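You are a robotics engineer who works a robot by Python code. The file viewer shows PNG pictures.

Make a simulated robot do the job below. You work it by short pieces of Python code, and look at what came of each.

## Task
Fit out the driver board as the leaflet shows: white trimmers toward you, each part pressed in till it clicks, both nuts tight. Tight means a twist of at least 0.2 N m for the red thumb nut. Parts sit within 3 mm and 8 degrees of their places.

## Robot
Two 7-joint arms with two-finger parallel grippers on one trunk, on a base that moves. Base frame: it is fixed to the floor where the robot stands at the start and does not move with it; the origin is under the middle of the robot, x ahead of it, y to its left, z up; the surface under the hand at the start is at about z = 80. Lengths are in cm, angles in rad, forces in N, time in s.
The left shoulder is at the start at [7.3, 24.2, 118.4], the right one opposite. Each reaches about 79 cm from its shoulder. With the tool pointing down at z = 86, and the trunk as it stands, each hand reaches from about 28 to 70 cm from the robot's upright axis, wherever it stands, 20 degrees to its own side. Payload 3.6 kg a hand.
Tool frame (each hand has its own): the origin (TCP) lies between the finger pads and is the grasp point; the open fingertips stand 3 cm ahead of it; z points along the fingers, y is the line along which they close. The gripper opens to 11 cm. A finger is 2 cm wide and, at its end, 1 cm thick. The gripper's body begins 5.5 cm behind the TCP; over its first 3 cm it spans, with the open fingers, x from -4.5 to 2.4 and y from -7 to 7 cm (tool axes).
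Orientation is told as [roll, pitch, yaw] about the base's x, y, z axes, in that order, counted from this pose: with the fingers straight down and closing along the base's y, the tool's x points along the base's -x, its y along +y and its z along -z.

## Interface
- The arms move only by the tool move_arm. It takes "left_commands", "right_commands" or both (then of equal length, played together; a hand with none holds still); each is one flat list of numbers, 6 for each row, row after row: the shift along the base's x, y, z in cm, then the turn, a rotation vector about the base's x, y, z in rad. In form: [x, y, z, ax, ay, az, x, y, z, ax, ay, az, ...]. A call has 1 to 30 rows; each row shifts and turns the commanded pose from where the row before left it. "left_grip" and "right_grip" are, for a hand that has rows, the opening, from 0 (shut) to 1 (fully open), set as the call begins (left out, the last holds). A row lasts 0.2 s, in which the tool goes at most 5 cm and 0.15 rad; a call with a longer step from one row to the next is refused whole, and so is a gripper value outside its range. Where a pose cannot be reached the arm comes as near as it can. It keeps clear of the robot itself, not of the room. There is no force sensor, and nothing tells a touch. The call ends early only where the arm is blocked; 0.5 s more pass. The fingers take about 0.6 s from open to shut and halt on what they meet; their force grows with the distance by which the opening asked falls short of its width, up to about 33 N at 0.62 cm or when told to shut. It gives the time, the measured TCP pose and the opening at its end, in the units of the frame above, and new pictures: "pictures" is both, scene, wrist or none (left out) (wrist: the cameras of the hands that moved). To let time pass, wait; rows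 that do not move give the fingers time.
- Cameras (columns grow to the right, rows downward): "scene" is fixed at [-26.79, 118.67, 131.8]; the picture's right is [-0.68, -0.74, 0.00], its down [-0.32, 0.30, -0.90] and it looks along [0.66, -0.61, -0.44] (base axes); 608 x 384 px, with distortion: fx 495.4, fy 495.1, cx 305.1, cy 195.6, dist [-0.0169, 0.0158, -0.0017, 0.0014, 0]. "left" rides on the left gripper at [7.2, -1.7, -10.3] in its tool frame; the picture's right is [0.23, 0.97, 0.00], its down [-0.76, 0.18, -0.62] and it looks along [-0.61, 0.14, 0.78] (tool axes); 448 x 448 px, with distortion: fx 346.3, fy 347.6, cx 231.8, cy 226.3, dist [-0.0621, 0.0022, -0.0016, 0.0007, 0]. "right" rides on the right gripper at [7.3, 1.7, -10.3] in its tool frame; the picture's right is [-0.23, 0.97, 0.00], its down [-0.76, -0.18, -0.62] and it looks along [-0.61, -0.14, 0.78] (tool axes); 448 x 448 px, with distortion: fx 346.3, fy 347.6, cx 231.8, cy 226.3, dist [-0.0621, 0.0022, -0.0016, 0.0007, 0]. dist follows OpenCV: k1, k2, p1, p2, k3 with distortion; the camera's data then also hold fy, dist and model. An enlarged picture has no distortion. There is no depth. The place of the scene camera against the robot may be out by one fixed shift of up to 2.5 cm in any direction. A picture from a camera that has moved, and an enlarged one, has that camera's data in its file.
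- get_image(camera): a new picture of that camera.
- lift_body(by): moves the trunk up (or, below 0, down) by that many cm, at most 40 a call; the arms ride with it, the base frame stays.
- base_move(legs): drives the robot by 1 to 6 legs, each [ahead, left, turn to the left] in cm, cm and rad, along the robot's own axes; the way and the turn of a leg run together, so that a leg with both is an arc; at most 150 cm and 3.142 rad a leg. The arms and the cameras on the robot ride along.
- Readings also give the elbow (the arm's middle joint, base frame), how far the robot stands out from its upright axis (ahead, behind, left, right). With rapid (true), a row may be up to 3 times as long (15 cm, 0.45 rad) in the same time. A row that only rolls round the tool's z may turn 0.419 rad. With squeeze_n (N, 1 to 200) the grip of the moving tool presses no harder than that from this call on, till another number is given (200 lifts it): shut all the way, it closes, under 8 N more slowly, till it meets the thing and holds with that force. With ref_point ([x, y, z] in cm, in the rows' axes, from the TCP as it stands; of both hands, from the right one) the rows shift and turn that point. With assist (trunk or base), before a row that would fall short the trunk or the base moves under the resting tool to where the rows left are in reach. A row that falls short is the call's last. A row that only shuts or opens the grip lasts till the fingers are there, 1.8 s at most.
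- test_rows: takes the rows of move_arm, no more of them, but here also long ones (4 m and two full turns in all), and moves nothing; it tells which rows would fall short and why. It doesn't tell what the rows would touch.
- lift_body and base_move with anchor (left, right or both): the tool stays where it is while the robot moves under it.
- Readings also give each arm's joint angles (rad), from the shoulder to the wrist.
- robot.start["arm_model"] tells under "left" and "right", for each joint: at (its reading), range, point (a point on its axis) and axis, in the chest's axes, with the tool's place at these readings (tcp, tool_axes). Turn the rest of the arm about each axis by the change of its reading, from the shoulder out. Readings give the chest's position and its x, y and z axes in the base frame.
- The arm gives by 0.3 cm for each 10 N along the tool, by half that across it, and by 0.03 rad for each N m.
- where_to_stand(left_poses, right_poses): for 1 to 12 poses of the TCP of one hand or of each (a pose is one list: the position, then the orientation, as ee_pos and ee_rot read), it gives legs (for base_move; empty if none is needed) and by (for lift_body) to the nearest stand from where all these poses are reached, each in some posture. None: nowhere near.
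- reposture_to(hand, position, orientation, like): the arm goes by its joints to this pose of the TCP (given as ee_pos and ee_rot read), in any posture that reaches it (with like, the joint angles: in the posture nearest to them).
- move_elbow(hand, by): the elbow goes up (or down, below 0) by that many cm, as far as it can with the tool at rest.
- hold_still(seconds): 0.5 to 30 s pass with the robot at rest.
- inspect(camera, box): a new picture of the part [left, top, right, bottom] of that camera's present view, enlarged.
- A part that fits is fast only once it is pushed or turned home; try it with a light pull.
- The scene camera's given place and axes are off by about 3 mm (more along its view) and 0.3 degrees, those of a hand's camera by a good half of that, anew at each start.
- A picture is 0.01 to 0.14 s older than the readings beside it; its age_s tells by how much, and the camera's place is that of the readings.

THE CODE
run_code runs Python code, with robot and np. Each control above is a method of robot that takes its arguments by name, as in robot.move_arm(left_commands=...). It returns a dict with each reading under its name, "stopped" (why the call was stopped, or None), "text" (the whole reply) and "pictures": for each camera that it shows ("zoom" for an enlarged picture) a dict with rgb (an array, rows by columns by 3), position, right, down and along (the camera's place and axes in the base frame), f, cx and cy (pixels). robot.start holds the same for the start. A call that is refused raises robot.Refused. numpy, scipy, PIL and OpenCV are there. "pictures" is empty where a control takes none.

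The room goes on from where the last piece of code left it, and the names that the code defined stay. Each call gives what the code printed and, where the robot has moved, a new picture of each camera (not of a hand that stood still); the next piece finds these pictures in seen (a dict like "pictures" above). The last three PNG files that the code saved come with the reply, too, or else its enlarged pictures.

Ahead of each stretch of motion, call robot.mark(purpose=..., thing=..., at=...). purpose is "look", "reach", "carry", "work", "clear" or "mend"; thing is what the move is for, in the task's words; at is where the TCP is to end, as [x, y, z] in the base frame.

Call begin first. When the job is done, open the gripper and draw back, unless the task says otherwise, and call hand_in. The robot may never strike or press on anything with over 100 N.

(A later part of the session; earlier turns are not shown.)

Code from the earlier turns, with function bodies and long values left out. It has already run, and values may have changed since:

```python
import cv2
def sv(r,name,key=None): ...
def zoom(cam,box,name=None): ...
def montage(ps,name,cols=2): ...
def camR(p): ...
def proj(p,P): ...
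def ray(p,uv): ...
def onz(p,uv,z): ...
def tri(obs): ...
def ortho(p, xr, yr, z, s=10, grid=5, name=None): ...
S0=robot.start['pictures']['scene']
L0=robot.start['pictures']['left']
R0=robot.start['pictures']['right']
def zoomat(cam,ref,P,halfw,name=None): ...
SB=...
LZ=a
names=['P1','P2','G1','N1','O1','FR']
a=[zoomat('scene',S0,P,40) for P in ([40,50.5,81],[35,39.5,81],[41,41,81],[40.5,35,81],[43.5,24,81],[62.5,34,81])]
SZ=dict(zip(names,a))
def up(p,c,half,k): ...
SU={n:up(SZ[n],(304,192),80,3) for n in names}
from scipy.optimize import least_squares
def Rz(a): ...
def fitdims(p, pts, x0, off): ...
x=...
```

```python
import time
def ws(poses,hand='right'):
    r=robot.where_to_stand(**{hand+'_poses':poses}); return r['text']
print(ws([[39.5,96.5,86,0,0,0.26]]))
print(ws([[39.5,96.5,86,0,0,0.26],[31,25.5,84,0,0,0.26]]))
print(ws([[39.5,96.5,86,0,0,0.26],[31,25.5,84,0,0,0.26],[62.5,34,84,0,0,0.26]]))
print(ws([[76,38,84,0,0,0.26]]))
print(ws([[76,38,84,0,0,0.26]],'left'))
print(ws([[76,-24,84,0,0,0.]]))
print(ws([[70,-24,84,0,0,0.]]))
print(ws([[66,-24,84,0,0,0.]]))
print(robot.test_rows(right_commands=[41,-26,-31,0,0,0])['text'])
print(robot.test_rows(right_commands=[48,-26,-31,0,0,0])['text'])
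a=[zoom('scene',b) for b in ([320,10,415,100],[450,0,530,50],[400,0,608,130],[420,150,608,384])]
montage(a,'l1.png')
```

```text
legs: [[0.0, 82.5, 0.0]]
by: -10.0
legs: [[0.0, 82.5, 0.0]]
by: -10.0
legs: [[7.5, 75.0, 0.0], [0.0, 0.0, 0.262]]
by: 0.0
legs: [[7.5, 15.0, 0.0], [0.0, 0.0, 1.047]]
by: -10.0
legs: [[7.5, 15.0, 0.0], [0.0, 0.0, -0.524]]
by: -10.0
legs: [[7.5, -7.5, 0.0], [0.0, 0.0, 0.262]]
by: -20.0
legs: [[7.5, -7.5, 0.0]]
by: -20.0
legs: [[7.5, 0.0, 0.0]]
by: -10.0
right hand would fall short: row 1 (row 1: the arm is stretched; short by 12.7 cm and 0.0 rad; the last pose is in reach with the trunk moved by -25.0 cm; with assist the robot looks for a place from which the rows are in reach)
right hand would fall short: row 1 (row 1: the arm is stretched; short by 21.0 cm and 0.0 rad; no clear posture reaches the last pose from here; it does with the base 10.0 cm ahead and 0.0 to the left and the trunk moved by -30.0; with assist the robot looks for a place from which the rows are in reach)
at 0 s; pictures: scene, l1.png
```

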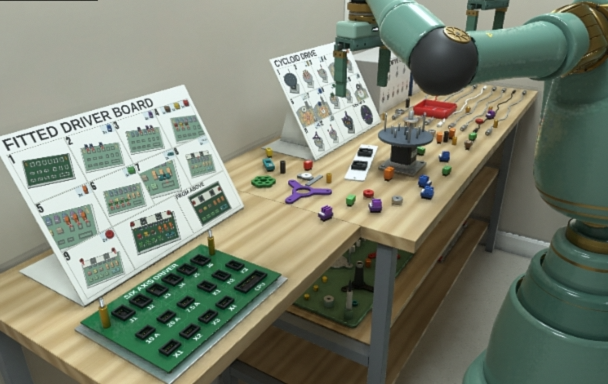

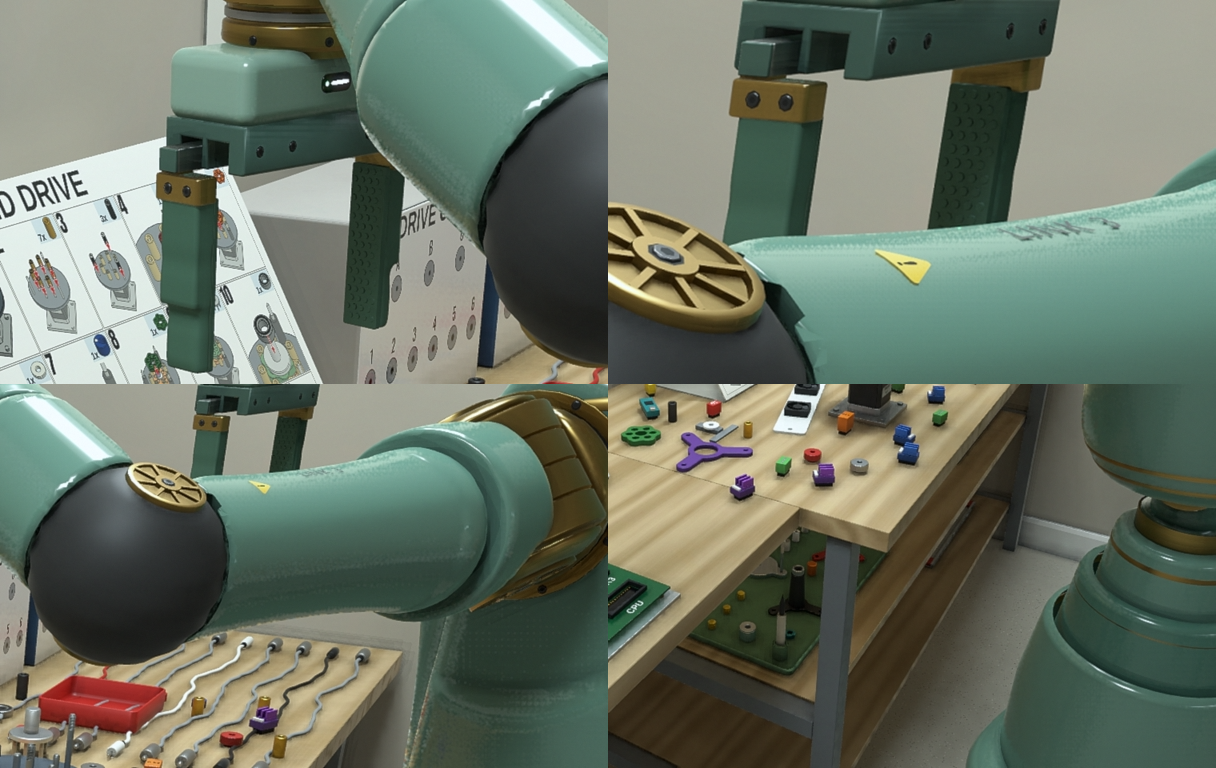

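```python
lib=r'''
import numpy as np, cv2
from PIL import Image, ImageDraw
from scipy.optimize import least_squares
from scipy.spatial.transform import Rotation as Rot
from scipy.ndimage import map_coordinates, gaussian_filter
EDG=[]
for ax in range(3):
    o=[i for i in range(3) if i!=ax]
    for s1 in (-1,1):
        for s2 in (-1,1):
            a=np.zeros(3); b=np.zeros(3); a[ax]=-1; b[ax]=1; a[o[0]]=b[o[0]]=s1; a[o[1]]=b[o[1]]=s2
            EDG.append([a,b])
EDG=np.array(EDG)
def box(cx,cy,z0,z1,lx,ly): return (np.array([cx,cy,(z0+z1)/2]),np.array([lx/2,ly/2,(z1-z0)/2]))
def place(boxes,R,t):
    return [(R,R@c+t,h) for c,h in boxes]
def segs_of(wb):
    return np.concatenate([(EDG*h)@R.T+c for R,c,h in wb])
def circ(c,r,R=np.eye(3),n=24):
    a=np.linspace(0,2*np.pi,n+1); r=r*2/(1+np.cos(np.pi/n)) 
    P=np.stack([r*np.cos(a),r*np.sin(a),0*a],-1)@R.T+c
    return np.stack([P[:-1],P[1:]],1)
def hidden(C,P,wb,eps=0.012):
    hid=np.zeros(len(P),bool)
    for R,c,h in wb:
        o=(C-c)@R; d=(P-C)@R; d=np.where(np.abs(d)<1e-9,1e-9,d); hh=np.maximum(h-eps,1e-4)
        t1=(-hh-o)/d; t2=(hh-o)/d
        tn=np.minimum(t1,t2).max(1); tf=np.maximum(t1,t2).min(1)
        hid|=(tn<tf)&(tn<1)&(tf>0)
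    return hid
def samples(cam,S,occ,step=6,margin=4):
    uv=proj(cam,S); L=np.linalg.norm(uv[:,1]-uv[:,0],axis=1)
    I=[];T=[]
    for i,l in enumerate(L):
        if l>6000 or l<2: continue
        n=max(1,int(l*0.84/step)); I+=[i]*n; T+=list(0.08+0.84*(np.arange(n)+.5)/n)
    I=np.array(I,int);T=np.array(T)
    if len(I)==0: return I,T
    P=S[I,0]+(S[I,1]-S[I,0])*T[:,None]
    q=proj(cam,P); H,W=cam['rgb'].shape[:2]
    ok=~hidden(cam['position'],P,occ)&(q[:,0]>margin)&(q[:,0]<W-margin)&(q[:,1]>margin)&(q[:,1]<H-margin)
    return I[ok],T[ok]
def feat(cam,mode):
    im=cam['rgb'].astype(np.float32)
    if mode=='green':
        g=im[...,1]-0.5*(im[...,0]+im[...,2]); return [gaussian_filter(g*2,0.7)]
    if callable(mode): return [gaussian_filter(c,0.7) for c in mode(im)]
    return [gaussian_filter(im[...,i],0.7) for i in range(3)]
def search(cam,F,S,I,T,rng,thr):
    P=S[I,0]+(S[I,1]-S[I,0])*T[:,None]; D=S[I,1]-S[I,0]; D/=np.linalg.norm(D,axis=1)[:,None]
    q=proj(cam,P); t=proj(cam,P+0.01*D)-q; t/=np.linalg.norm(t,axis=1)[:,None]+1e-12; n=np.stack([-t[:,1],t[:,0]],1)
    s=np.arange(-rng-1,rng+1.01,0.5); al=np.array([-2,-1,0,1,2.])
    X=q[:,None,None,:]+s[None,:,None,None]*n[:,None,None,:]+al[None,None,:,None]*t[:,None,None,:]
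    g=0
    for f in F:
        v=map_coordinates(f,[X[...,1],X[...,0]],order=1,mode='nearest').mean(2)
        g=g+(v[:,2:]-v[:,:-2])**2
    g=np.sqrt(g); ss=s[1:-1]
    loc=np.zeros_like(g,bool); loc[:,1:-1]=(g[:,1:-1]>=g[:,:-2])&(g[:,1:-1]>=g[:,2:])
    sc=np.where(loc,np.sqrt(g)*np.exp(-0.5*(ss/(0.8*rng))**2),0)
    k=sc.argmax(1).clip(1,len(ss)-2); r=np.arange(len(k))
    a,b,c=g[r,k-1],g[r,k],g[r,k+1]; den=a-2*b+c
    off=ss[k]+0.5*np.clip(0.5*(a-c)/np.where(np.abs(den)<1e-6,-1e-6,den),-1,1)
    w=np.where((b>thr)&(sc[r,k]>0),np.minimum(b/(4*thr),1),0)
    return q+off[:,None]*n,n,w
def efit(build,x0,rngs=(12,8,5,3,2),mode=None,thr=4,prior=None,step=6):
    """build(x)-> list of (cam,segments,occluders[,mode])"""
    x=np.array(x0,float); V=build(x); Fs=[feat(v[0],v[3] if len(v)>3 else mode) for v in V]
    for rng in rngs:
        V=build(x); obs=[]
        for v,F in zip(V,Fs):
            cam,S,occ=v[:3]
            I,T=samples(cam,S,occ,step)
            if len(I)==0: obs.append(None); continue
            q,n,w=search(cam,F,S,I,T,rng,thr); k=w>0
            obs.append((I[k],T[k],q[k],n[k],w[k],len(I)))
        def res(x,split=False):
            o=[]
            for v,ob in zip(build(x),obs):
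                if ob is None: o.append(np.zeros(0)); continue
                cam,S=v[:2]; I,T,q,n,w,_=ob
                if len(I)==0: o.append(np.zeros(0)); continue
                P=S[I,0]+(S[I,1]-S[I,0])*T[:,None]
                o.append(((proj(cam,P)-q)*n).sum(1)*np.sqrt(w))
            if split: return o
            if prior is not None: o.append(np.atleast_1d(prior(x)))
            return np.concatenate(o)
        s=least_squares(res,x,loss='soft_l1' if rng>3 else 'cauchy',f_scale=max(0.7,rng/5),x_scale='jac',max_nfev=25,diff_step=None)
        x=s.x
    rr=res(x,True)
    info=[(0,0,0) if ob is None or len(r)==0 else (ob[5],len(r),round(float(np.median(np.abs(r))),2)) for r,ob in zip(rr,obs)]
    return x,info
def overlay(cam,S,occ,color=(255,255,0),im=None,step=4):
    im=cam['rgb'].copy() if im is None else im
    I,T=samples(cam,S,occ,step,1)
    if len(I):
        P=S[I,0]+(S[I,1]-S[I,0])*T[:,None]
        for u,v in proj(cam,P): cv2.circle(im,(int(round(u*16)),int(round(v*16))),10,color,-1,cv2.LINE_AA,4)
    return im
def crop(im,c,half,k=1):
    M=np.array([[k,0,-k*(c[0]-half)],[0,k,-k*(c[1]-half)]],float)
    return cv2.warpAffine(im,M,(int(2*half*k),int(2*half*k)),flags=cv2.INTER_CUBIC)
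'''
open('lib1.py','w').write(lib); exec(lib)
DIM={'drv':[2.8,1.92,0.63,1.52,2.38,1.56,2.8,1.86,1.55,-0.22,0.3,1.05,0.35,1.45,1.8],
     'term':[2.4,1.42,0.63,2.05,2.0,1.08],'relay':[2.6,1.55,0.63,2.95,2.2,1.18],'fuse':[2.2,1.3,0.63,2.38,1.84,0.95]}
def model(kind,d=None):
    d=DIM[kind] if d is None else d
    b=[box(0,0,d[2],d[3],d[0],d[1]),box(0,0,0,d[2],d[4],d[5])]
    if kind=='drv':
        H,fl,fw,fx,ft,tx,tl,tw,th=d[6:15]
        for s in (-1,0,1): b.append(box(fx,s*(fw-ft)/2,d[3],H,fl,ft))
        b.append(box(tx,0,d[3],th,tl,tw))
    if kind=='cpu':
        b.append(box(d[6],0,d[3],d[7],d[8],d[9])); b.append(box(d[10],0,d[3],d[11],d[12],d[13]))
    return b
def part_at(kind,x,y,yaw,z=80,d=None):
    wb=place(model(kind,d),Rz(yaw),np.array([x,y,z])); return segs_of(wb),wb
LZd=dict(zip(names,LZ))
KIND={'P':'drv','B':'drv','G':'term','O':'relay','F':'fuse','C':'cpu'}
ims=[]
init={'P1':([39.3,51.75,1.55],[39.6,50.3,1.57]),'P2':([34.42,41.08,.872],[34.5,39.5,.87]),'G1':([40.24,42.81,1.92],[40.3,41.2,1.92]),'O1':([43.25,25.39,1.82],[43.5,23.8,1.82]),'FR':([61.62,36.13,1.68],[62.2,34.4,1.68])}
for n,(a,b) in init.items():
    k=KIND[n[0]]
    for cam,x0 in ((SZ[n],a),(LZd[n],b)):
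        x,info=efit(lambda x:[(cam,)+part_at(k,*x)],x0,rngs=(14,10,6,3,2)); print(n,x,info)
        ims.append(crop(overlay(cam,*part_at(k,*x)),proj(cam,[x[0],x[1],81.3]),120,1.2))
montage(ims,'l1.png',4)
```

```text
P1 [39.238 51.772  1.481] [(183, 162, 0.69)]
P1 [39.633 50.276  1.564] [(252, 162, 0.6)]
P2 [34.42  41.092  0.845] [(182, 151, 0.63)]
P2 [34.378 39.447  0.878] [(323, 177, 0.56)]
G1 [40.227 42.832  1.929] [(65, 65, 0.34)]
G1 [40.243 41.245  1.928] [(90, 88, 0.44)]
O1 [43.238 25.433  1.826] [(72, 72, 0.27)]
O1 [43.419 23.451  1.814] [(122, 119, 0.41)]
FR [61.579 36.177  1.693] [(62, 56, 0.31)]
FR [62.243 34.37   1.637] [(82, 82, 0.28)]
at 0 s; pictures: l1.png
```

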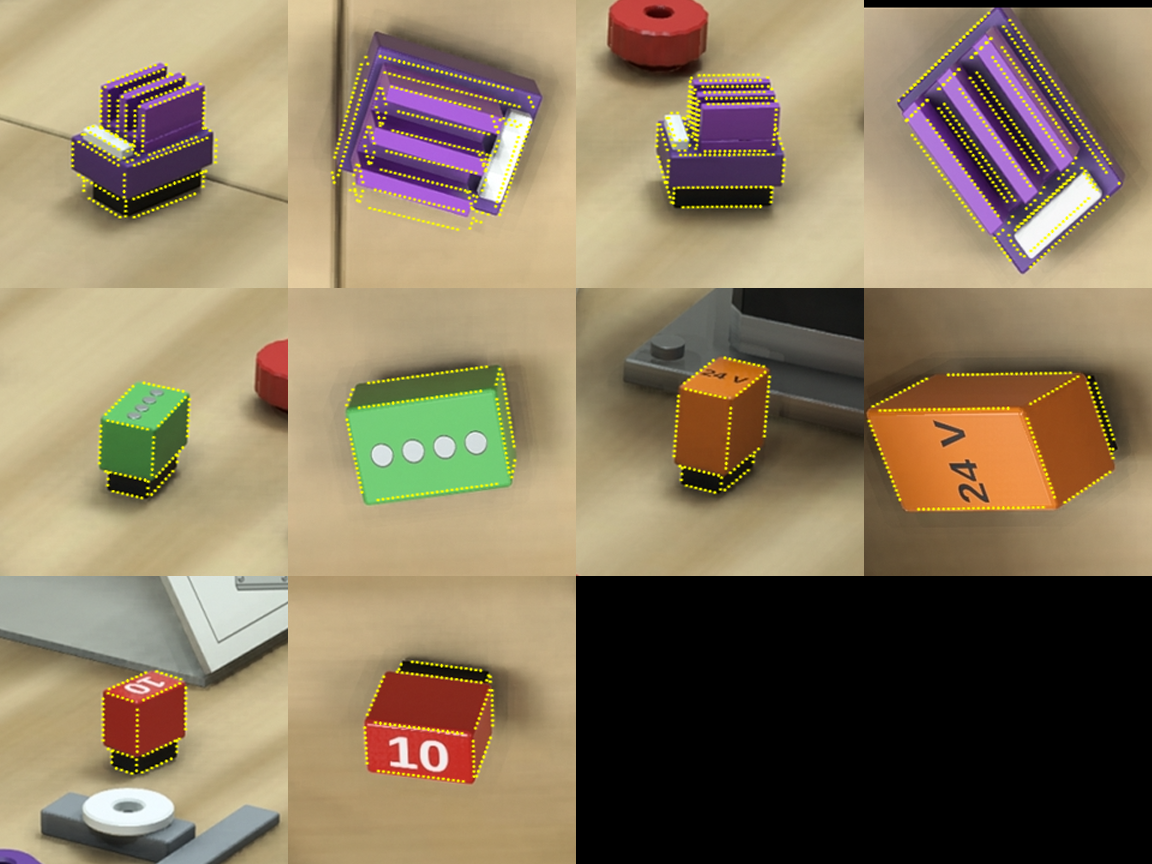

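```python
lib2=r'''
def gradmaps(cam,sig=1.2,mode=None):
    F=feat(cam,mode); gx=[gaussian_filter(f,sig,order=(0,1)) for f in F]; gy=[gaussian_filter(f,sig,order=(1,0)) for f in F]
    return sum(a*a for a in gx),sum(a*b for a,b in zip(gx,gy)),sum(b*b for b in gy)
def escore(cam,G,P,D):
    sh=P.shape[:-1]; P=P.reshape(-1,3); D=np.broadcast_to(D,sh+(3,)).reshape(-1,3)
    q=proj(cam,P); t=proj(cam,P+0.01*D)-q; t/=np.linalg.norm(t,axis=1)[:,None]+1e-12; nx,ny=-t[:,1],t[:,0]
    a,b,c=[map_coordinates(g,[q[:,1],q[:,0]],order=1,mode='constant') for g in G]
    return (np.maximum(a*nx*nx+2*b*nx*ny+c*ny*ny,0)**0.25).reshape(sh)
def coarse(cam,fn,x0,dxy=0.6,dyaw=0.15,n=25,ny=7,sig=1.5,mode=None):
    G=gradmaps(cam,sig,mode); best=(-1,None)
    g=np.linspace(-dxy,dxy,n); O=np.array([[a,b,0] for a in g for b in g])
    for yw in (x0[2]+np.linspace(-dyaw,dyaw,ny) if ny>1 else [x0[2]]):
        S,occ=fn([x0[0],x0[1],yw]); I,T=samples(cam,S,occ,8)
        if len(I)==0: continue
        P=S[I,0]+(S[I,1]-S[I,0])*T[:,None]; D=S[I,1]-S[I,0]; D/=np.linalg.norm(D,axis=1)[:,None]
        sc=escore(cam,G,P[None]+O[:,None],D[None]).mean(1); k=sc.argmax()
        if sc[k]>best[0]: best=(sc[k],[x0[0]+O[k,0],x0[1]+O[k,1],yw])
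    return np.array(best[1]),best[0]
'''
open('lib2.py','w').write(lib2); exec(lib2)
more={'B1':[31,26.5,81],'B2':[35.3,22,81],'B3':[41,4,81],'P3':[53,-41.5,81],'FY':[76,38,81],'FB':[41.5,-9.5,81],'O2':[50.3,-8,81.5],'O3':[49.8,-14,81.5],'G2':[35.3,12,81],'G3':[48.3,4.5,81],'G4':[44.7,-17.5,81],'CPU':[70.5,42.5,81],'N2':[52,-34,81]}
for n,P in more.items(): SZ[n]=zoomat('scene',S0,P,40)
ks=list(more)[:12]
for n in ks: SU[n]=up(SZ[n],(304,192),80,3)
montage([SU[n] for n in ks[:6]],'l1.png',3); montage([SU[n] for n in ks[6:]],'l2.png',3)
```

```text
at 0 s; pictures: l1.png, l2.png
```

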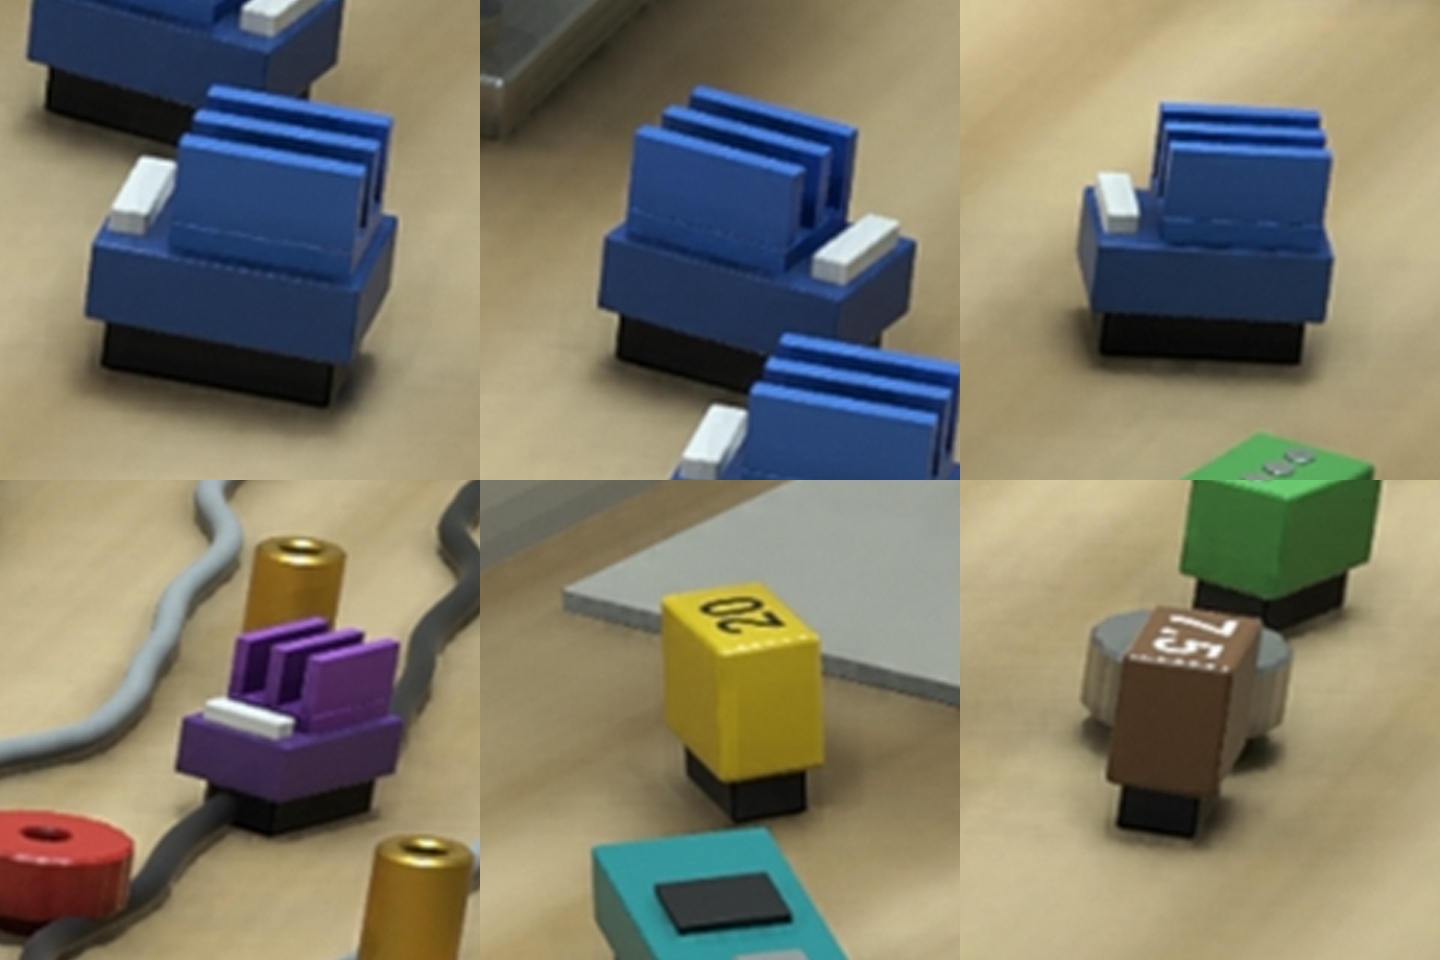

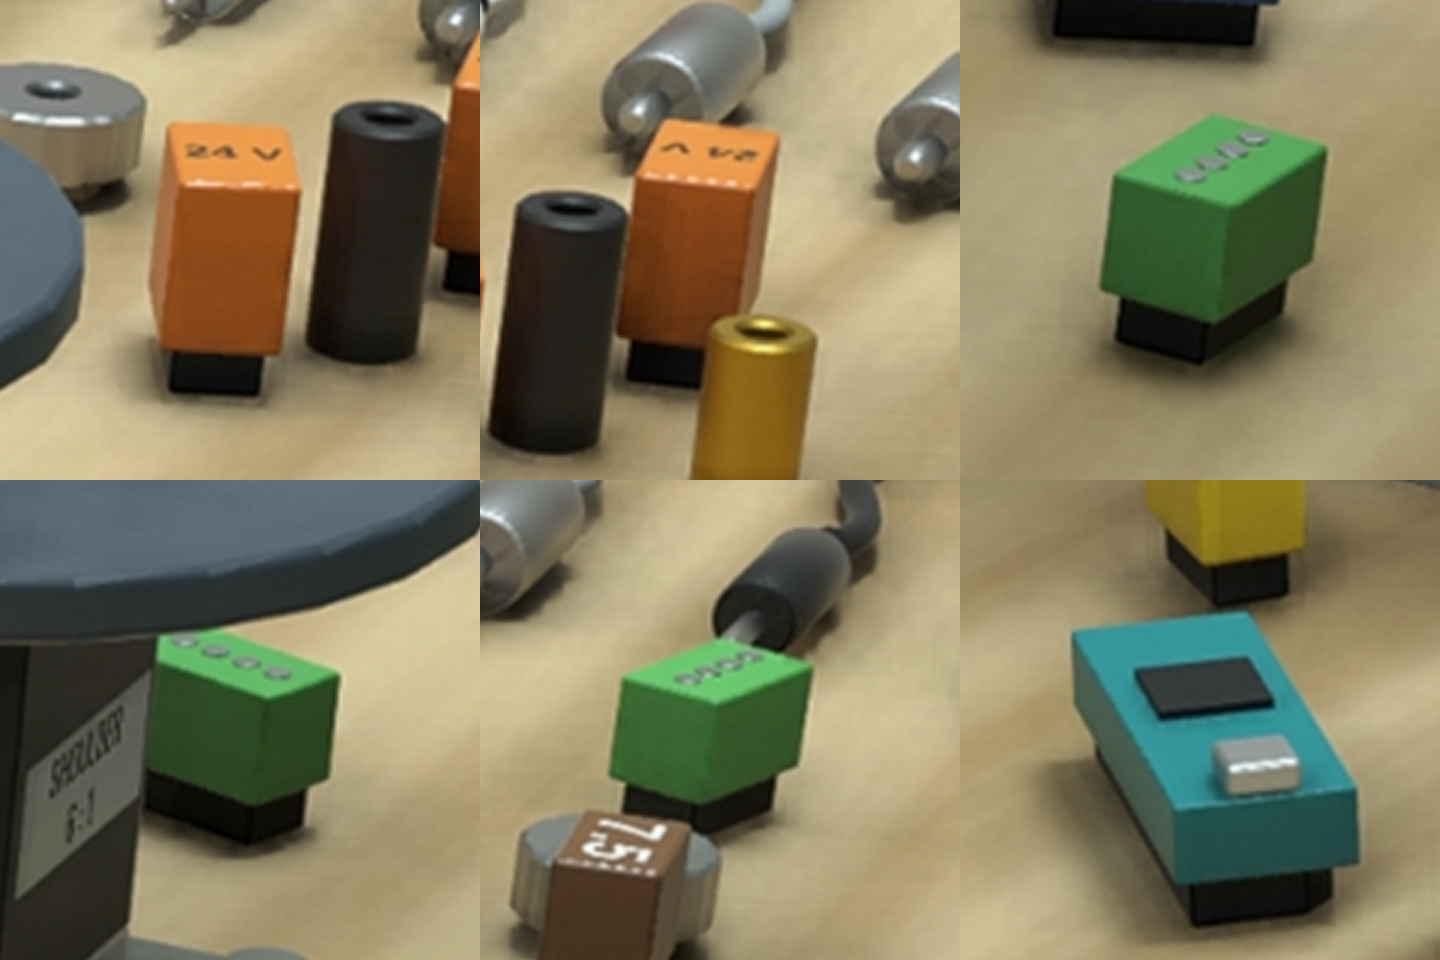

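```python
fitdims(SU['CPU'],[(1,-1,2,(1172,810)),(1,1,2,(1357,789)),(-1,1,2,(1246,612)),(-1,-1,2,(1072,632)),(1,-1,1,(1175,885)),(1,1,1,(1359,863)),(-1,-1,1,(1075,700)),(1,-1,0,(1193,926)),(-1,-1,0,(1098,757))],[70,42,2.7,5.5,1.8,6,2.2,.65,1.6],(960,480))
DIM['cpu']=[6.0,2.2,0.63,1.62,5.6,1.8, -0.3,1.75,1.5,1.4, 2.45,2.0,0.9,0.9]
def init2(n,off,back,front,z):
    a=onz(SU[n],np.array(back)-off,z); b=onz(SU[n],np.array(front)-off,z); return a,b
ini={}
def from_diag(n,off,c1,c2,c3,z):
    # c1->c2 along local +x edge, c3 opposite of c1
    P=[onz(SU[n],np.array(c)-off,z) for c in (c1,c2,c3)]
    c=(P[0]+P[2])/2; d=P[1]-P[0]; ini[n]=[c[0],c[1],np.arctan2(d[1],d[0])]
def from_edge(n,off,c1,c2,z,side):
    P=[onz(SU[n],np.array(c)-off,z) for c in (c1,c2)]; d=P[1]-P[0]; yw=np.arctan2(d[1],d[0])
    c=(P[0]+P[1])/2+Rz(yw)@[0,side,0]; ini[n]=[c[0],c[1],yw]
from_edge('B1',(0,0),(360,290),(92,248),81.52,-0.96)
from_edge('B2',(480,0),(604,236),(845,290),81.52,0.96)
from_edge('B3',(960,0),(1333,255),(1096,248),81.52,-0.96)
from_edge('P3',(0,480),(402,715),(280,745),81.52,-0.96)
from_diag('FY',(480,480),(661,596),(722,655),(822,640),82.38)
from_diag('FB',(960,480),(1155,604),(1120,665),(1228,675),82.38)
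from_diag('O2',(0,0),(168,123),(163,190),(301,192),82.95)
from_diag('O3',(480,0),(636,182),(665,119),(780,130),82.95)
from_diag('G2',(960,0),(1215,114),(1113,175),(1226,205),82.05)
from_edge('G3',(0,480),(215,628),(340,673),82.05,-0.7)
from_diag('G4',(480,480),(720,637),(623,678),(717,702),82.05)
from_diag('CPU',(960,480),(1072,632),(1172,810),(1357,789),81.62)
for n in init: ini[n]=init[n][0]
KIND['N']='nut'
PS={}; ims=[]
for n,x0 in ini.items():
    k=KIND[n[0]]; cam=SZ[n]
    x1,sc=coarse(cam,lambda x:part_at(k,*x),x0,dxy=0.4,n=21)
    x,info=efit(lambda x:[(cam,)+part_at(k,*x)],x1,rngs=(4,3,2)); PS[n]=x; print(n,np.array(x0),x,info)
    ims.append(crop(overlay(cam,*part_at(k,*x)),proj(cam,[x[0],x[1],81.3]),70,2))
montage(ims,'l1.png',5)
```

```text
[69.735 42.999  2.68   5.277  1.697  5.712  2.146  0.65   1.559] 0.9613513901592816
B1 [30.523 27.145  0.456] [30.547 26.994  0.426] [(169, 152, 0.56)]
B2 [34.572 22.41  -2.861] [34.437 22.411 -2.959] [(165, 136, 0.64)]
B3 [40.658  4.658  0.745] [40.657  4.501  0.655] [(150, 136, 0.35)]
P3 [ 51.985 -40.945   1.403] [ 51.856 -40.902   1.401] [(103, 99, 0.52)]
FY [75.857 37.878  2.81 ] [75.904 37.868  2.8  ] [(50, 49, 0.41)]
FB [41.218 -8.696  1.943] [41.32  -8.733  2.053] [(48, 43, 0.5)]
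O2 [50.118 -7.186  2.14 ] [49.934 -7.398  1.999] [(55, 46, 0.47)]
O3 [ 49.618 -13.331  -1.134] [ 49.666 -13.414  -1.139] [(53, 50, 0.25)]
G2 [35.021 12.059  1.663] [34.998 12.074  1.678] [(59, 59, 0.18)]
G3 [47.953  5.164  3.053] [48.099  5.203  3.042] [(57, 45, 0.27)]
G4 [ 44.422 -16.627   1.575] [ 44.394 -16.575   1.552] [(49, 46, 0.16)]
CPU [69.606 43.086  2.678] [69.839 42.933  2.68 ] [(123, 113, 0.4)]
P1 [39.3  51.75  1.55] [39.223 51.778  1.515] [(183, 163, 0.66)]
P2 [34.42  41.08   0.872] [34.434 41.094  0.874] [(180, 158, 0.59)]
G1 [40.24 42.81  1.92] [40.227 42.832  1.929] [(65, 65, 0.34)]
O1 [43.25 25.39  1.82] [43.238 25.433  1.826] [(72, 72, 0.27)]
FR [61.62 36.13  1.68] [61.579 36.176  1.693] [(62, 56, 0.29)]
at 0 s; pictures: l1.png
```

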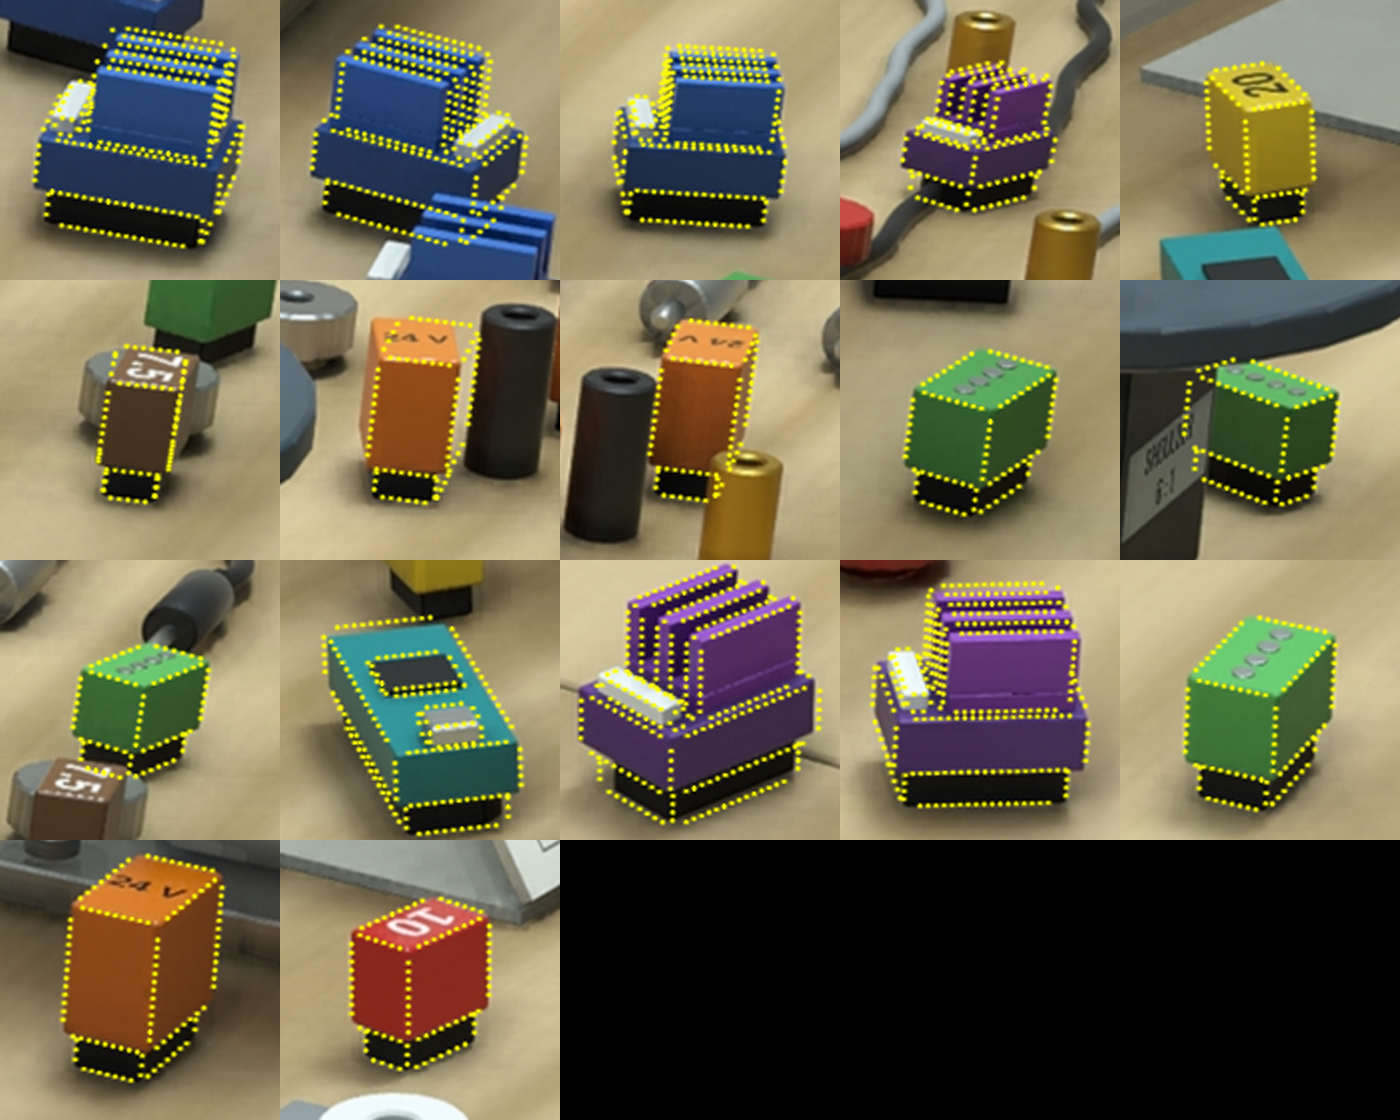

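```python
WZ=dict(LZd); WZ.pop('N1')
for n in ['B3','G2','G3','O2','O3','FB','G4']:
    WZ[n]=zoomat('right',R0,[PS[n][0],PS[n][1]-1.8,81.3],36)
PS['O2']=np.array([50.1,-7.2,2.25])
PW={}; ims=[]
for n,cam in WZ.items():
    k=KIND[n[0]]
    x1,sc=coarse(cam,lambda x:part_at(k,*x),PS[n]+[0.2,-1.9,0],dxy=0.9,n=37,dyaw=0.12)
    x,info=efit(lambda x:[(cam,)+part_at(k,*x)],x1,rngs=(4,3,2)); PW[n]=x; print(n,x,x-PS[n],info)
    ims.append(crop(overlay(cam,*part_at(k,*x)),proj(cam,[x[0],x[1],81.3]),120,1.25))
montage(ims,'l1.png',4)
```

```text
P1 [39.34  50.275  1.517] [ 0.117 -1.503  0.003] [(261, 189, 0.45)]
P2 [34.326 39.536  0.869] [-0.109 -1.558 -0.005] [(322, 228, 0.5)]
G1 [40.243 41.245  1.928] [ 0.016 -1.587 -0.002] [(90, 88, 0.44)]
O1 [43.42  23.451  1.813] [ 0.182 -1.982 -0.013] [(122, 119, 0.45)]
FR [62.243 34.37   1.637] [ 0.664 -1.806 -0.056] [(82, 82, 0.28)]
B3 [40.954  2.453  0.674] [ 0.297 -2.048  0.019] [(258, 209, 0.78)]
G2 [35.174 10.106  1.674] [ 0.175 -1.967 -0.004] [(94, 90, 0.41)]
G3 [48.441  3.089  3.069] [ 0.342 -2.114  0.027] [(84, 72, 0.3)]
O2 [50.627 -9.5    2.243] [ 0.527 -2.3   -0.007] [(93, 92, 0.28)]
O3 [ 50.113 -15.689  -1.128] [ 0.446 -2.275  0.01 ] [(95, 95, 0.39)]
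FB [ 41.617 -11.019   1.926] [ 0.297 -2.286 -0.127] [(83, 68, 0.44)]
G4 [ 44.762 -18.809   1.535] [ 0.368 -2.234 -0.016] [(94, 94, 0.37)]
at 0 s; pictures: l1.png
```

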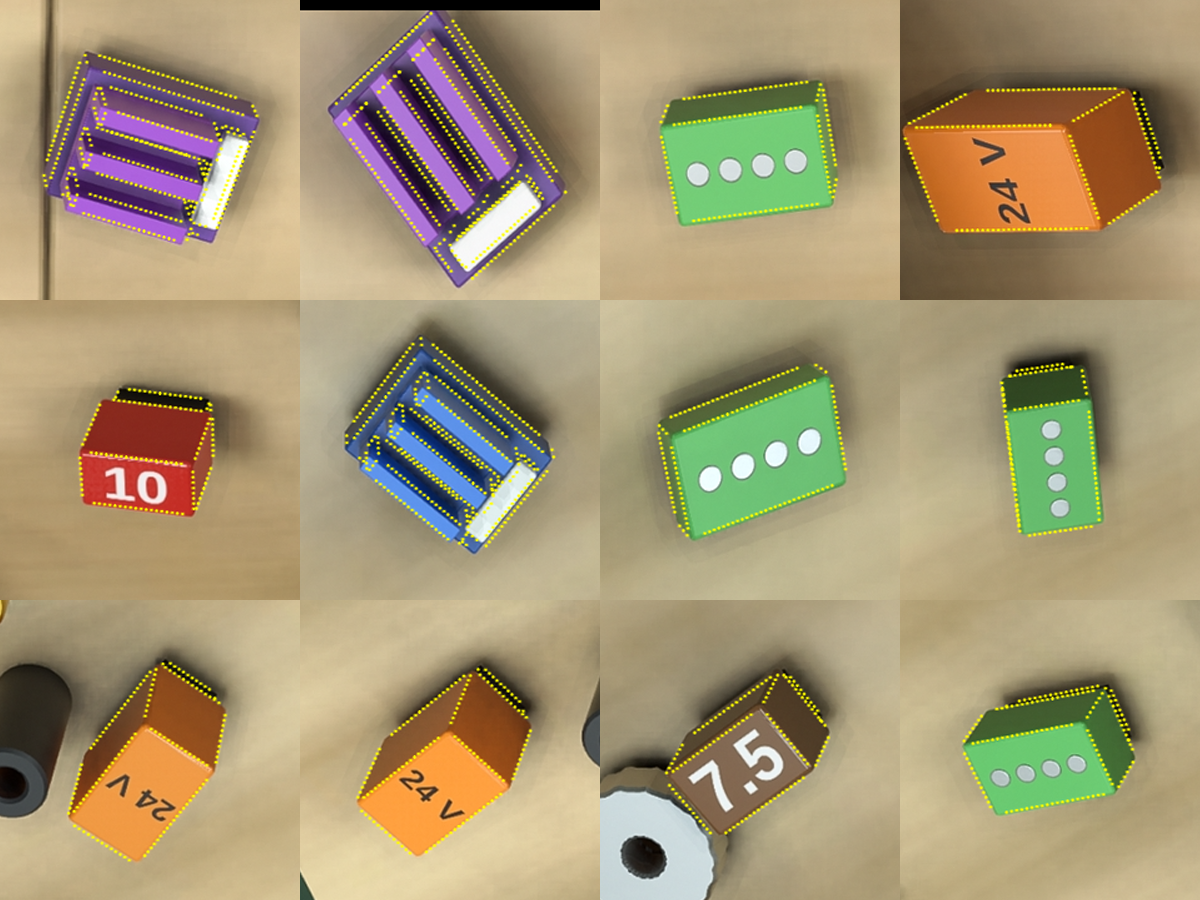

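```python
def adj(cam,d,frame=None):
    # d[:3] shift, d[3:] rotvec, both in the camera's own axes
    q=dict(cam); R=camR(cam); R2=Rot.from_rotvec(d[3:6]).as_matrix()@R
    q['position']=cam['position']+R.T@d[:3]; q['right'],q['down'],q['along']=R2
    return q
PS['FB'][2]=1.93; PS['FB'][:2]=[41.22,-8.7]
for n in ('O2','FB'):
    x,info=efit(lambda x:[(SZ[n],)+part_at(KIND[n[0]],*x)],PS[n],rngs=(4,3,2)); PS[n]=x; print(n,x,info)
NM=[n for n in WZ]
kinds=['drv','term','relay','fuse']
def unpack(x):
    o=19; D={}
    for k in kinds: D[k]=x[o:o+len(DIM[k])]; o+=len(DIM[k])
    return x[0:6],x[6:12],x[12:18],x[18],D,x[o:].reshape(-1,3)
def build(x):
    ds,dl,dr,zt,D,P=unpack(x); V=[]
    for n,p in zip(NM,P):
        k=KIND[n[0]]; m=part_at(k,*p,z=zt,d=D[k])
        V.append((adj(SZ[n],ds),)+m); V.append((adj(WZ[n],dl if n in LZd else dr),)+m)
    return V
# initial scene offset from point pairs
def r0(d): return np.concatenate([proj(adj(SZ[n],d),[*PW[n][:2],81.5])-proj(SZ[n],[*PS[n][:2],81.5]) for n in NM]+[d[3:]/0.005,d[:3]/2])
s=least_squares(r0,np.zeros(6)); print(s.x,s.fun[:24].round(1))
x0=np.concatenate([s.x,np.zeros(12),[80]]+[DIM[k] for k in kinds]+[PW[n] for n in NM])
def prior(x):
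    return np.concatenate([x[0:3]/1.5,x[3:6]/0.004,x[6:9]/0.12,x[9:12]/0.002,x[12:15]/0.12,x[15:18]/0.002,[(x[18]-80)/0.3],(x[19:19+33]-x0[19:52])/0.2])*1.0
t=time.time(); xb,info=efit(build,x0,rngs=(6,4,3,2),prior=prior); print(time.time()-t)
for a in unpack(xb): print(a)
print(info)
```

```text
O2 [50.17  -7.259  2.219] [(55, 55, 0.2)]
FB [41.224 -8.802  1.928] [(46, 45, 0.45)]
[ 1.751 -0.134 -0.535 -0.004  0.007 -0.002] [-2.3 -1.   0.8  1.6  0.9  1.1  3.5 -0.9 -0.6 -0.4 -1.4 -0.4 -1.3 -0.9  1.4  0.3  0.4  0.3  0.5  0.6 -1.7 -0.8 -0.2  0.5]
26.673002243041992
[ 1.245 -0.237 -0.389 -0.002  0.003 -0.   ]
[-0.013  0.013  0.402 -0.002 -0.001 -0.   ]
[ 0.005 -0.011 -0.336  0.002 -0.    -0.001]
79.9654289784901
{'drv': array([ 2.79 ,  1.993,  0.66 ,  1.498,  2.39 ,  1.523,  2.734,  1.891,  1.584, -0.291,  0.247,  1.111,  0.379,  1.386,  1.818]), 'term': array([2.378, 1.476, 0.664, 2.113, 1.785, 0.97 ]), 'relay': array([2.554, 1.567, 0.658, 3.   , 2.165, 1.203]), 'fuse': array([2.161, 1.354, 0.656, 2.407, 1.681, 0.958])}
[[ 39.464  50.281   1.518]
 [ 34.462  39.565   0.869]
 [ 40.341  41.322   1.927]
 [ 43.474  23.67    1.817]
 [ 62.126  34.501   1.634]
 [ 40.913   2.467   0.673]
 [ 35.125  10.214   1.675]
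 [ 48.444   3.175   3.071]
 [ 50.648  -9.512   2.235]
 [ 50.137 -15.747  -1.135]
 [ 41.547 -11.026   1.936]
 [ 44.762 -18.874   1.539]]
[(181, 173, 0.26), (269, 239, 0.19), (183, 179, 0.31), (329, 294, 0.17), (62, 60, 0.24), (92, 92, 0.13), (73, 73, 0.23), (123, 122, 0.25), (60, 53, 0.44), (81, 80, 0.3), (145, 142, 0.26), (260, 256, 0.2), (57, 54, 0.26), (95, 92, 0.32), (57, 47, 0.27), (83, 83, 0.18), (53, 53, 0.42), (94, 93, 0.17), (52, 49, 0.2), (103, 103, 0.2), (47, 45, 0.43), (83, 82, 0.37), (48, 42, 0.24), (90, 90, 0.21)]
at 0 s; pictures: none, as the robot has not moved
```

```python
DS,DL,DR,ZT,D,Pp=unpack(xb)
DIM['drv']=[2.8,2.0,0.66,1.5,2.4,1.6,2.74,1.9,1.6,-0.29,0.25,1.11,0.38,1.4,1.82]
DIM['term']=[2.39,1.48,0.66,2.11,2.0,1.1]; DIM['relay']=[2.58,1.58,0.66,3.0,2.2,1.2]; DIM['fuse']=[2.18,1.37,0.66,2.41,1.8,1.0]
DIM['cpu']=[5.8,2.2,0.66,1.56,5.4,1.8, -0.3,1.7,1.5,1.4, 2.35,1.95,0.9,0.9]
SBa=[adj(p,DS) for p in SB]
offs=[(0,0),(608,0),(0,384),(608,384),(0,768),(608,768)]
def sb(i,uv,z): return onz(SBa[i],np.array(uv)-offs[i],z)
def vert(i,uv,P):
    # height of the point seen at uv that lies above P
    d=ray(SBa[i],np.array(uv)-offs[i]); C=SBa[i]['position']; t=np.dot(P[:2]-C[:2],d[:2])/np.dot(d[:2],d[:2]); return C[2]+t*d[2]
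a=sb(0,(29,309),80); print('plate corner',a,vert(0,(27,294),a))
a=sb(3,(1192,508),80); print('plate corner',a,vert(3,(1194,494),a))
for z in (81.0,81.1,81.2,81.3):
    print(z,sb(0,(64,255),z),sb(2,(247,497),z),sb(3,(1157,467),z),sb(5,(959,1077),z))
print(sb(5,(964,1148),80.4),sb(0,(27,294),80.4),sb(3,(1194,494),80.4))
a=sb(0,(327,250),81.1); print('socket',vert(0,(326,233),a))
a=sb(0,(222,275),81.1); print('post',a,vert(0,(197,160),a),vert(0,(186,112),a))
a=sb(2,(314,555),81.1); print('post',a,vert(2,(305,458),a),vert(2,(301,415),a))
```

```text
plate corner [ 39.867 104.306  80.   ] 80.47893225552177
plate corner [27.722 71.407 80.   ] 80.50352412277974
81.0 [ 40.045 103.146  81.   ] [47.458 76.841 81.   ] [28.932 71.722 81.   ] [21.698 97.999 81.   ]
81.1 [ 39.913 103.174  81.1  ] [47.311 76.922 81.1  ] [28.821 71.812 81.1  ] [21.602 98.038 81.1  ]
81.2 [ 39.78  103.203  81.2  ] [47.164 77.002 81.2  ] [28.71  71.902 81.2  ] [21.505 98.077 81.2  ]
81.3 [ 39.648 103.232  81.3  ] [47.017 77.082 81.3  ] [28.599 71.993 81.3  ] [21.408 98.116 81.3  ]
[20.285 98.723 80.4  ] [ 39.961 104.241  80.4  ] [27.789 71.261 80.4  ]
socket 81.64069568253782
post [ 36.372 100.462  81.1  ] 84.79687771830434 86.29819196250949
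post [42.834 77.233 81.1  ] 84.67789854346893 86.22613181694746
at 0 s; pictures: none, as the robot has not moved
```

```python
zp=81.55
C4=np.array([sb(0,(64,255),zp),sb(2,(247,497),zp),sb(3,(1157,467),zp),sb(5,(959,1077),zp)]); print(C4,C4.mean(0))
d=(C4[0]-C4[1]+C4[3]-C4[2]); th=np.arctan2(d[1],d[0])-np.pi/2; print(th,np.linalg.norm(d)/2,np.linalg.norm(C4[0]-C4[3]+C4[1]-C4[2])/2)
BO=np.array([*C4.mean(0)[:2],th,zp])
def tob(P,B=None):
    B=BO if B is None else B; return Rz(-B[2])@(np.array(P)-[B[0],B[1],B[3]])
def fromb(q,B=None):
    B=BO if B is None else B; return Rz(B[2])@np.array(q,float)+[B[0],B[1],B[3]]
zt=zp+0.55
# top outer corners: left(back-left), right(front-right)
pk={'J1':(0,(246,196),(396,183),(315,146),(326,233)),'J2':(0,(353,124),(498,114),(421,78),(431,159)),'J3':(1,(822,204),(962,194),(884,163),(899,237)),'J4':(1,(916,141),(1052,133),(978,103),(992,174)),'J5':(1,(1005,83),(1136,76),(1062,46),(1079,113)),'J6':(2,(180,594),(307,589),(233,556),(254,622)),
'F1':(5,(758,850),(886,821),(835,795),(808,878)),'F2':(4,(160,933),(279,907),(232,882),(208,960)),'F3':(4,(279,847),(392,823),(345,799),(325,871)),
'K1':(3,(649,536),(773,533),(697,502),(726,568)),'K2':(3,(738,472),(858,470),(783,439),(813,503)),'K3':(3,(821,412),(936,410),(864,381),(893,441)),
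'X1':(5,(898,943),(1037,907),(980,877),(953,975)),'X2':(5,(1021,846),(1152,814),(1095,784),(1075,875)),'X3':(3,(656,727),(779,700),(727,672),(707,756)),'X4':(3,(760,644),(877,619),(826,594),(810,671)),'CPU':(3,(872,545),(1072,461),(1005,439),(941,573))}
SK={}
for n,v in pk.items():
    q=np.array([tob(sb(v[0],u,zt)) for u in v[1:]]); SK[n]=np.array([*q.mean(0)[:2],(q[0,0]+q[2,0]-q[1,0]-q[3,0])/2,(q[0,1]+q[3,1]-q[1,1]-q[2,1])/2]); print(n,SK[n])
for i,u,v,w in ((0,(222,275),(197,160),(186,112)),(2,(314,555),(305,458),(301,415))):
    a=sb(i,u,zp); print(tob(a),vert(i,v,a)-zp,vert(i,w,a)-zp)
```

```text
[[ 39.316 103.304  81.55 ]
 [ 46.649  77.283  81.55 ]
 [ 28.322  72.218  81.55 ]
 [ 21.166  98.213  81.55 ]] [33.864 87.755 81.55 ]
0.2716518141554398 26.998200217169046 18.932328344779904
J1 [5.291 8.668 3.013 2.325]
J2 [5.258 5.17  2.996 2.328]
J3 [5.351 1.6   2.967 2.292]
J4 [ 5.297 -1.891  2.981  2.33 ]
J5 [ 5.28  -5.371  2.993  2.317]
J6 [ 5.214 -8.775  3.087  2.319]
F1 [-1.095  9.945  1.836  2.438]
F2 [-1.108  5.729  1.814  2.45 ]
F3 [-1.148  1.564  1.805  2.46 ]
K1 [-1.111 -3.497  2.843  1.929]
K2 [-1.159 -7.163  2.884  1.963]
K3 [ -1.179 -10.826   2.832   1.976]
X1 [-6.493 10.278  1.914  2.672]
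X2 [-6.54   6.295  1.947  2.659]
X3 [-6.491  2.224  1.897  2.63 ]
X4 [-6.526 -1.741  1.879  2.621]
CPU [-6.503 -8.61   2.398  6.199]
[ 5.322 11.868 -0.   ] 3.664312233226056 5.1524015264474485
[  5.315 -12.03    0.   ] 3.546381135940919 5.080976152650649
at 0 s; pictures: none, as the robot has not moved
```

```python
ZA=adj(zoom('scene',[335,105,455,181]),DS); ZB=adj(zoom('right',[280,40,448,240]),DR)
ZC=adj(zoom('scene',[335,135,400,190]),DS)
def big(p,k=2): 
    return cv2.resize(p['rgb'],None,fx=k,fy=k,interpolation=cv2.INTER_CUBIC)
Image.fromarray(big(ZA)).save('l1.png'); Image.fromarray(big(ZB)).save('l2.png'); Image.fromarray(big(ZC)).save('l3.png')
```

```text
at 0 s; pictures: l1.png, l2.png, l3.png
```

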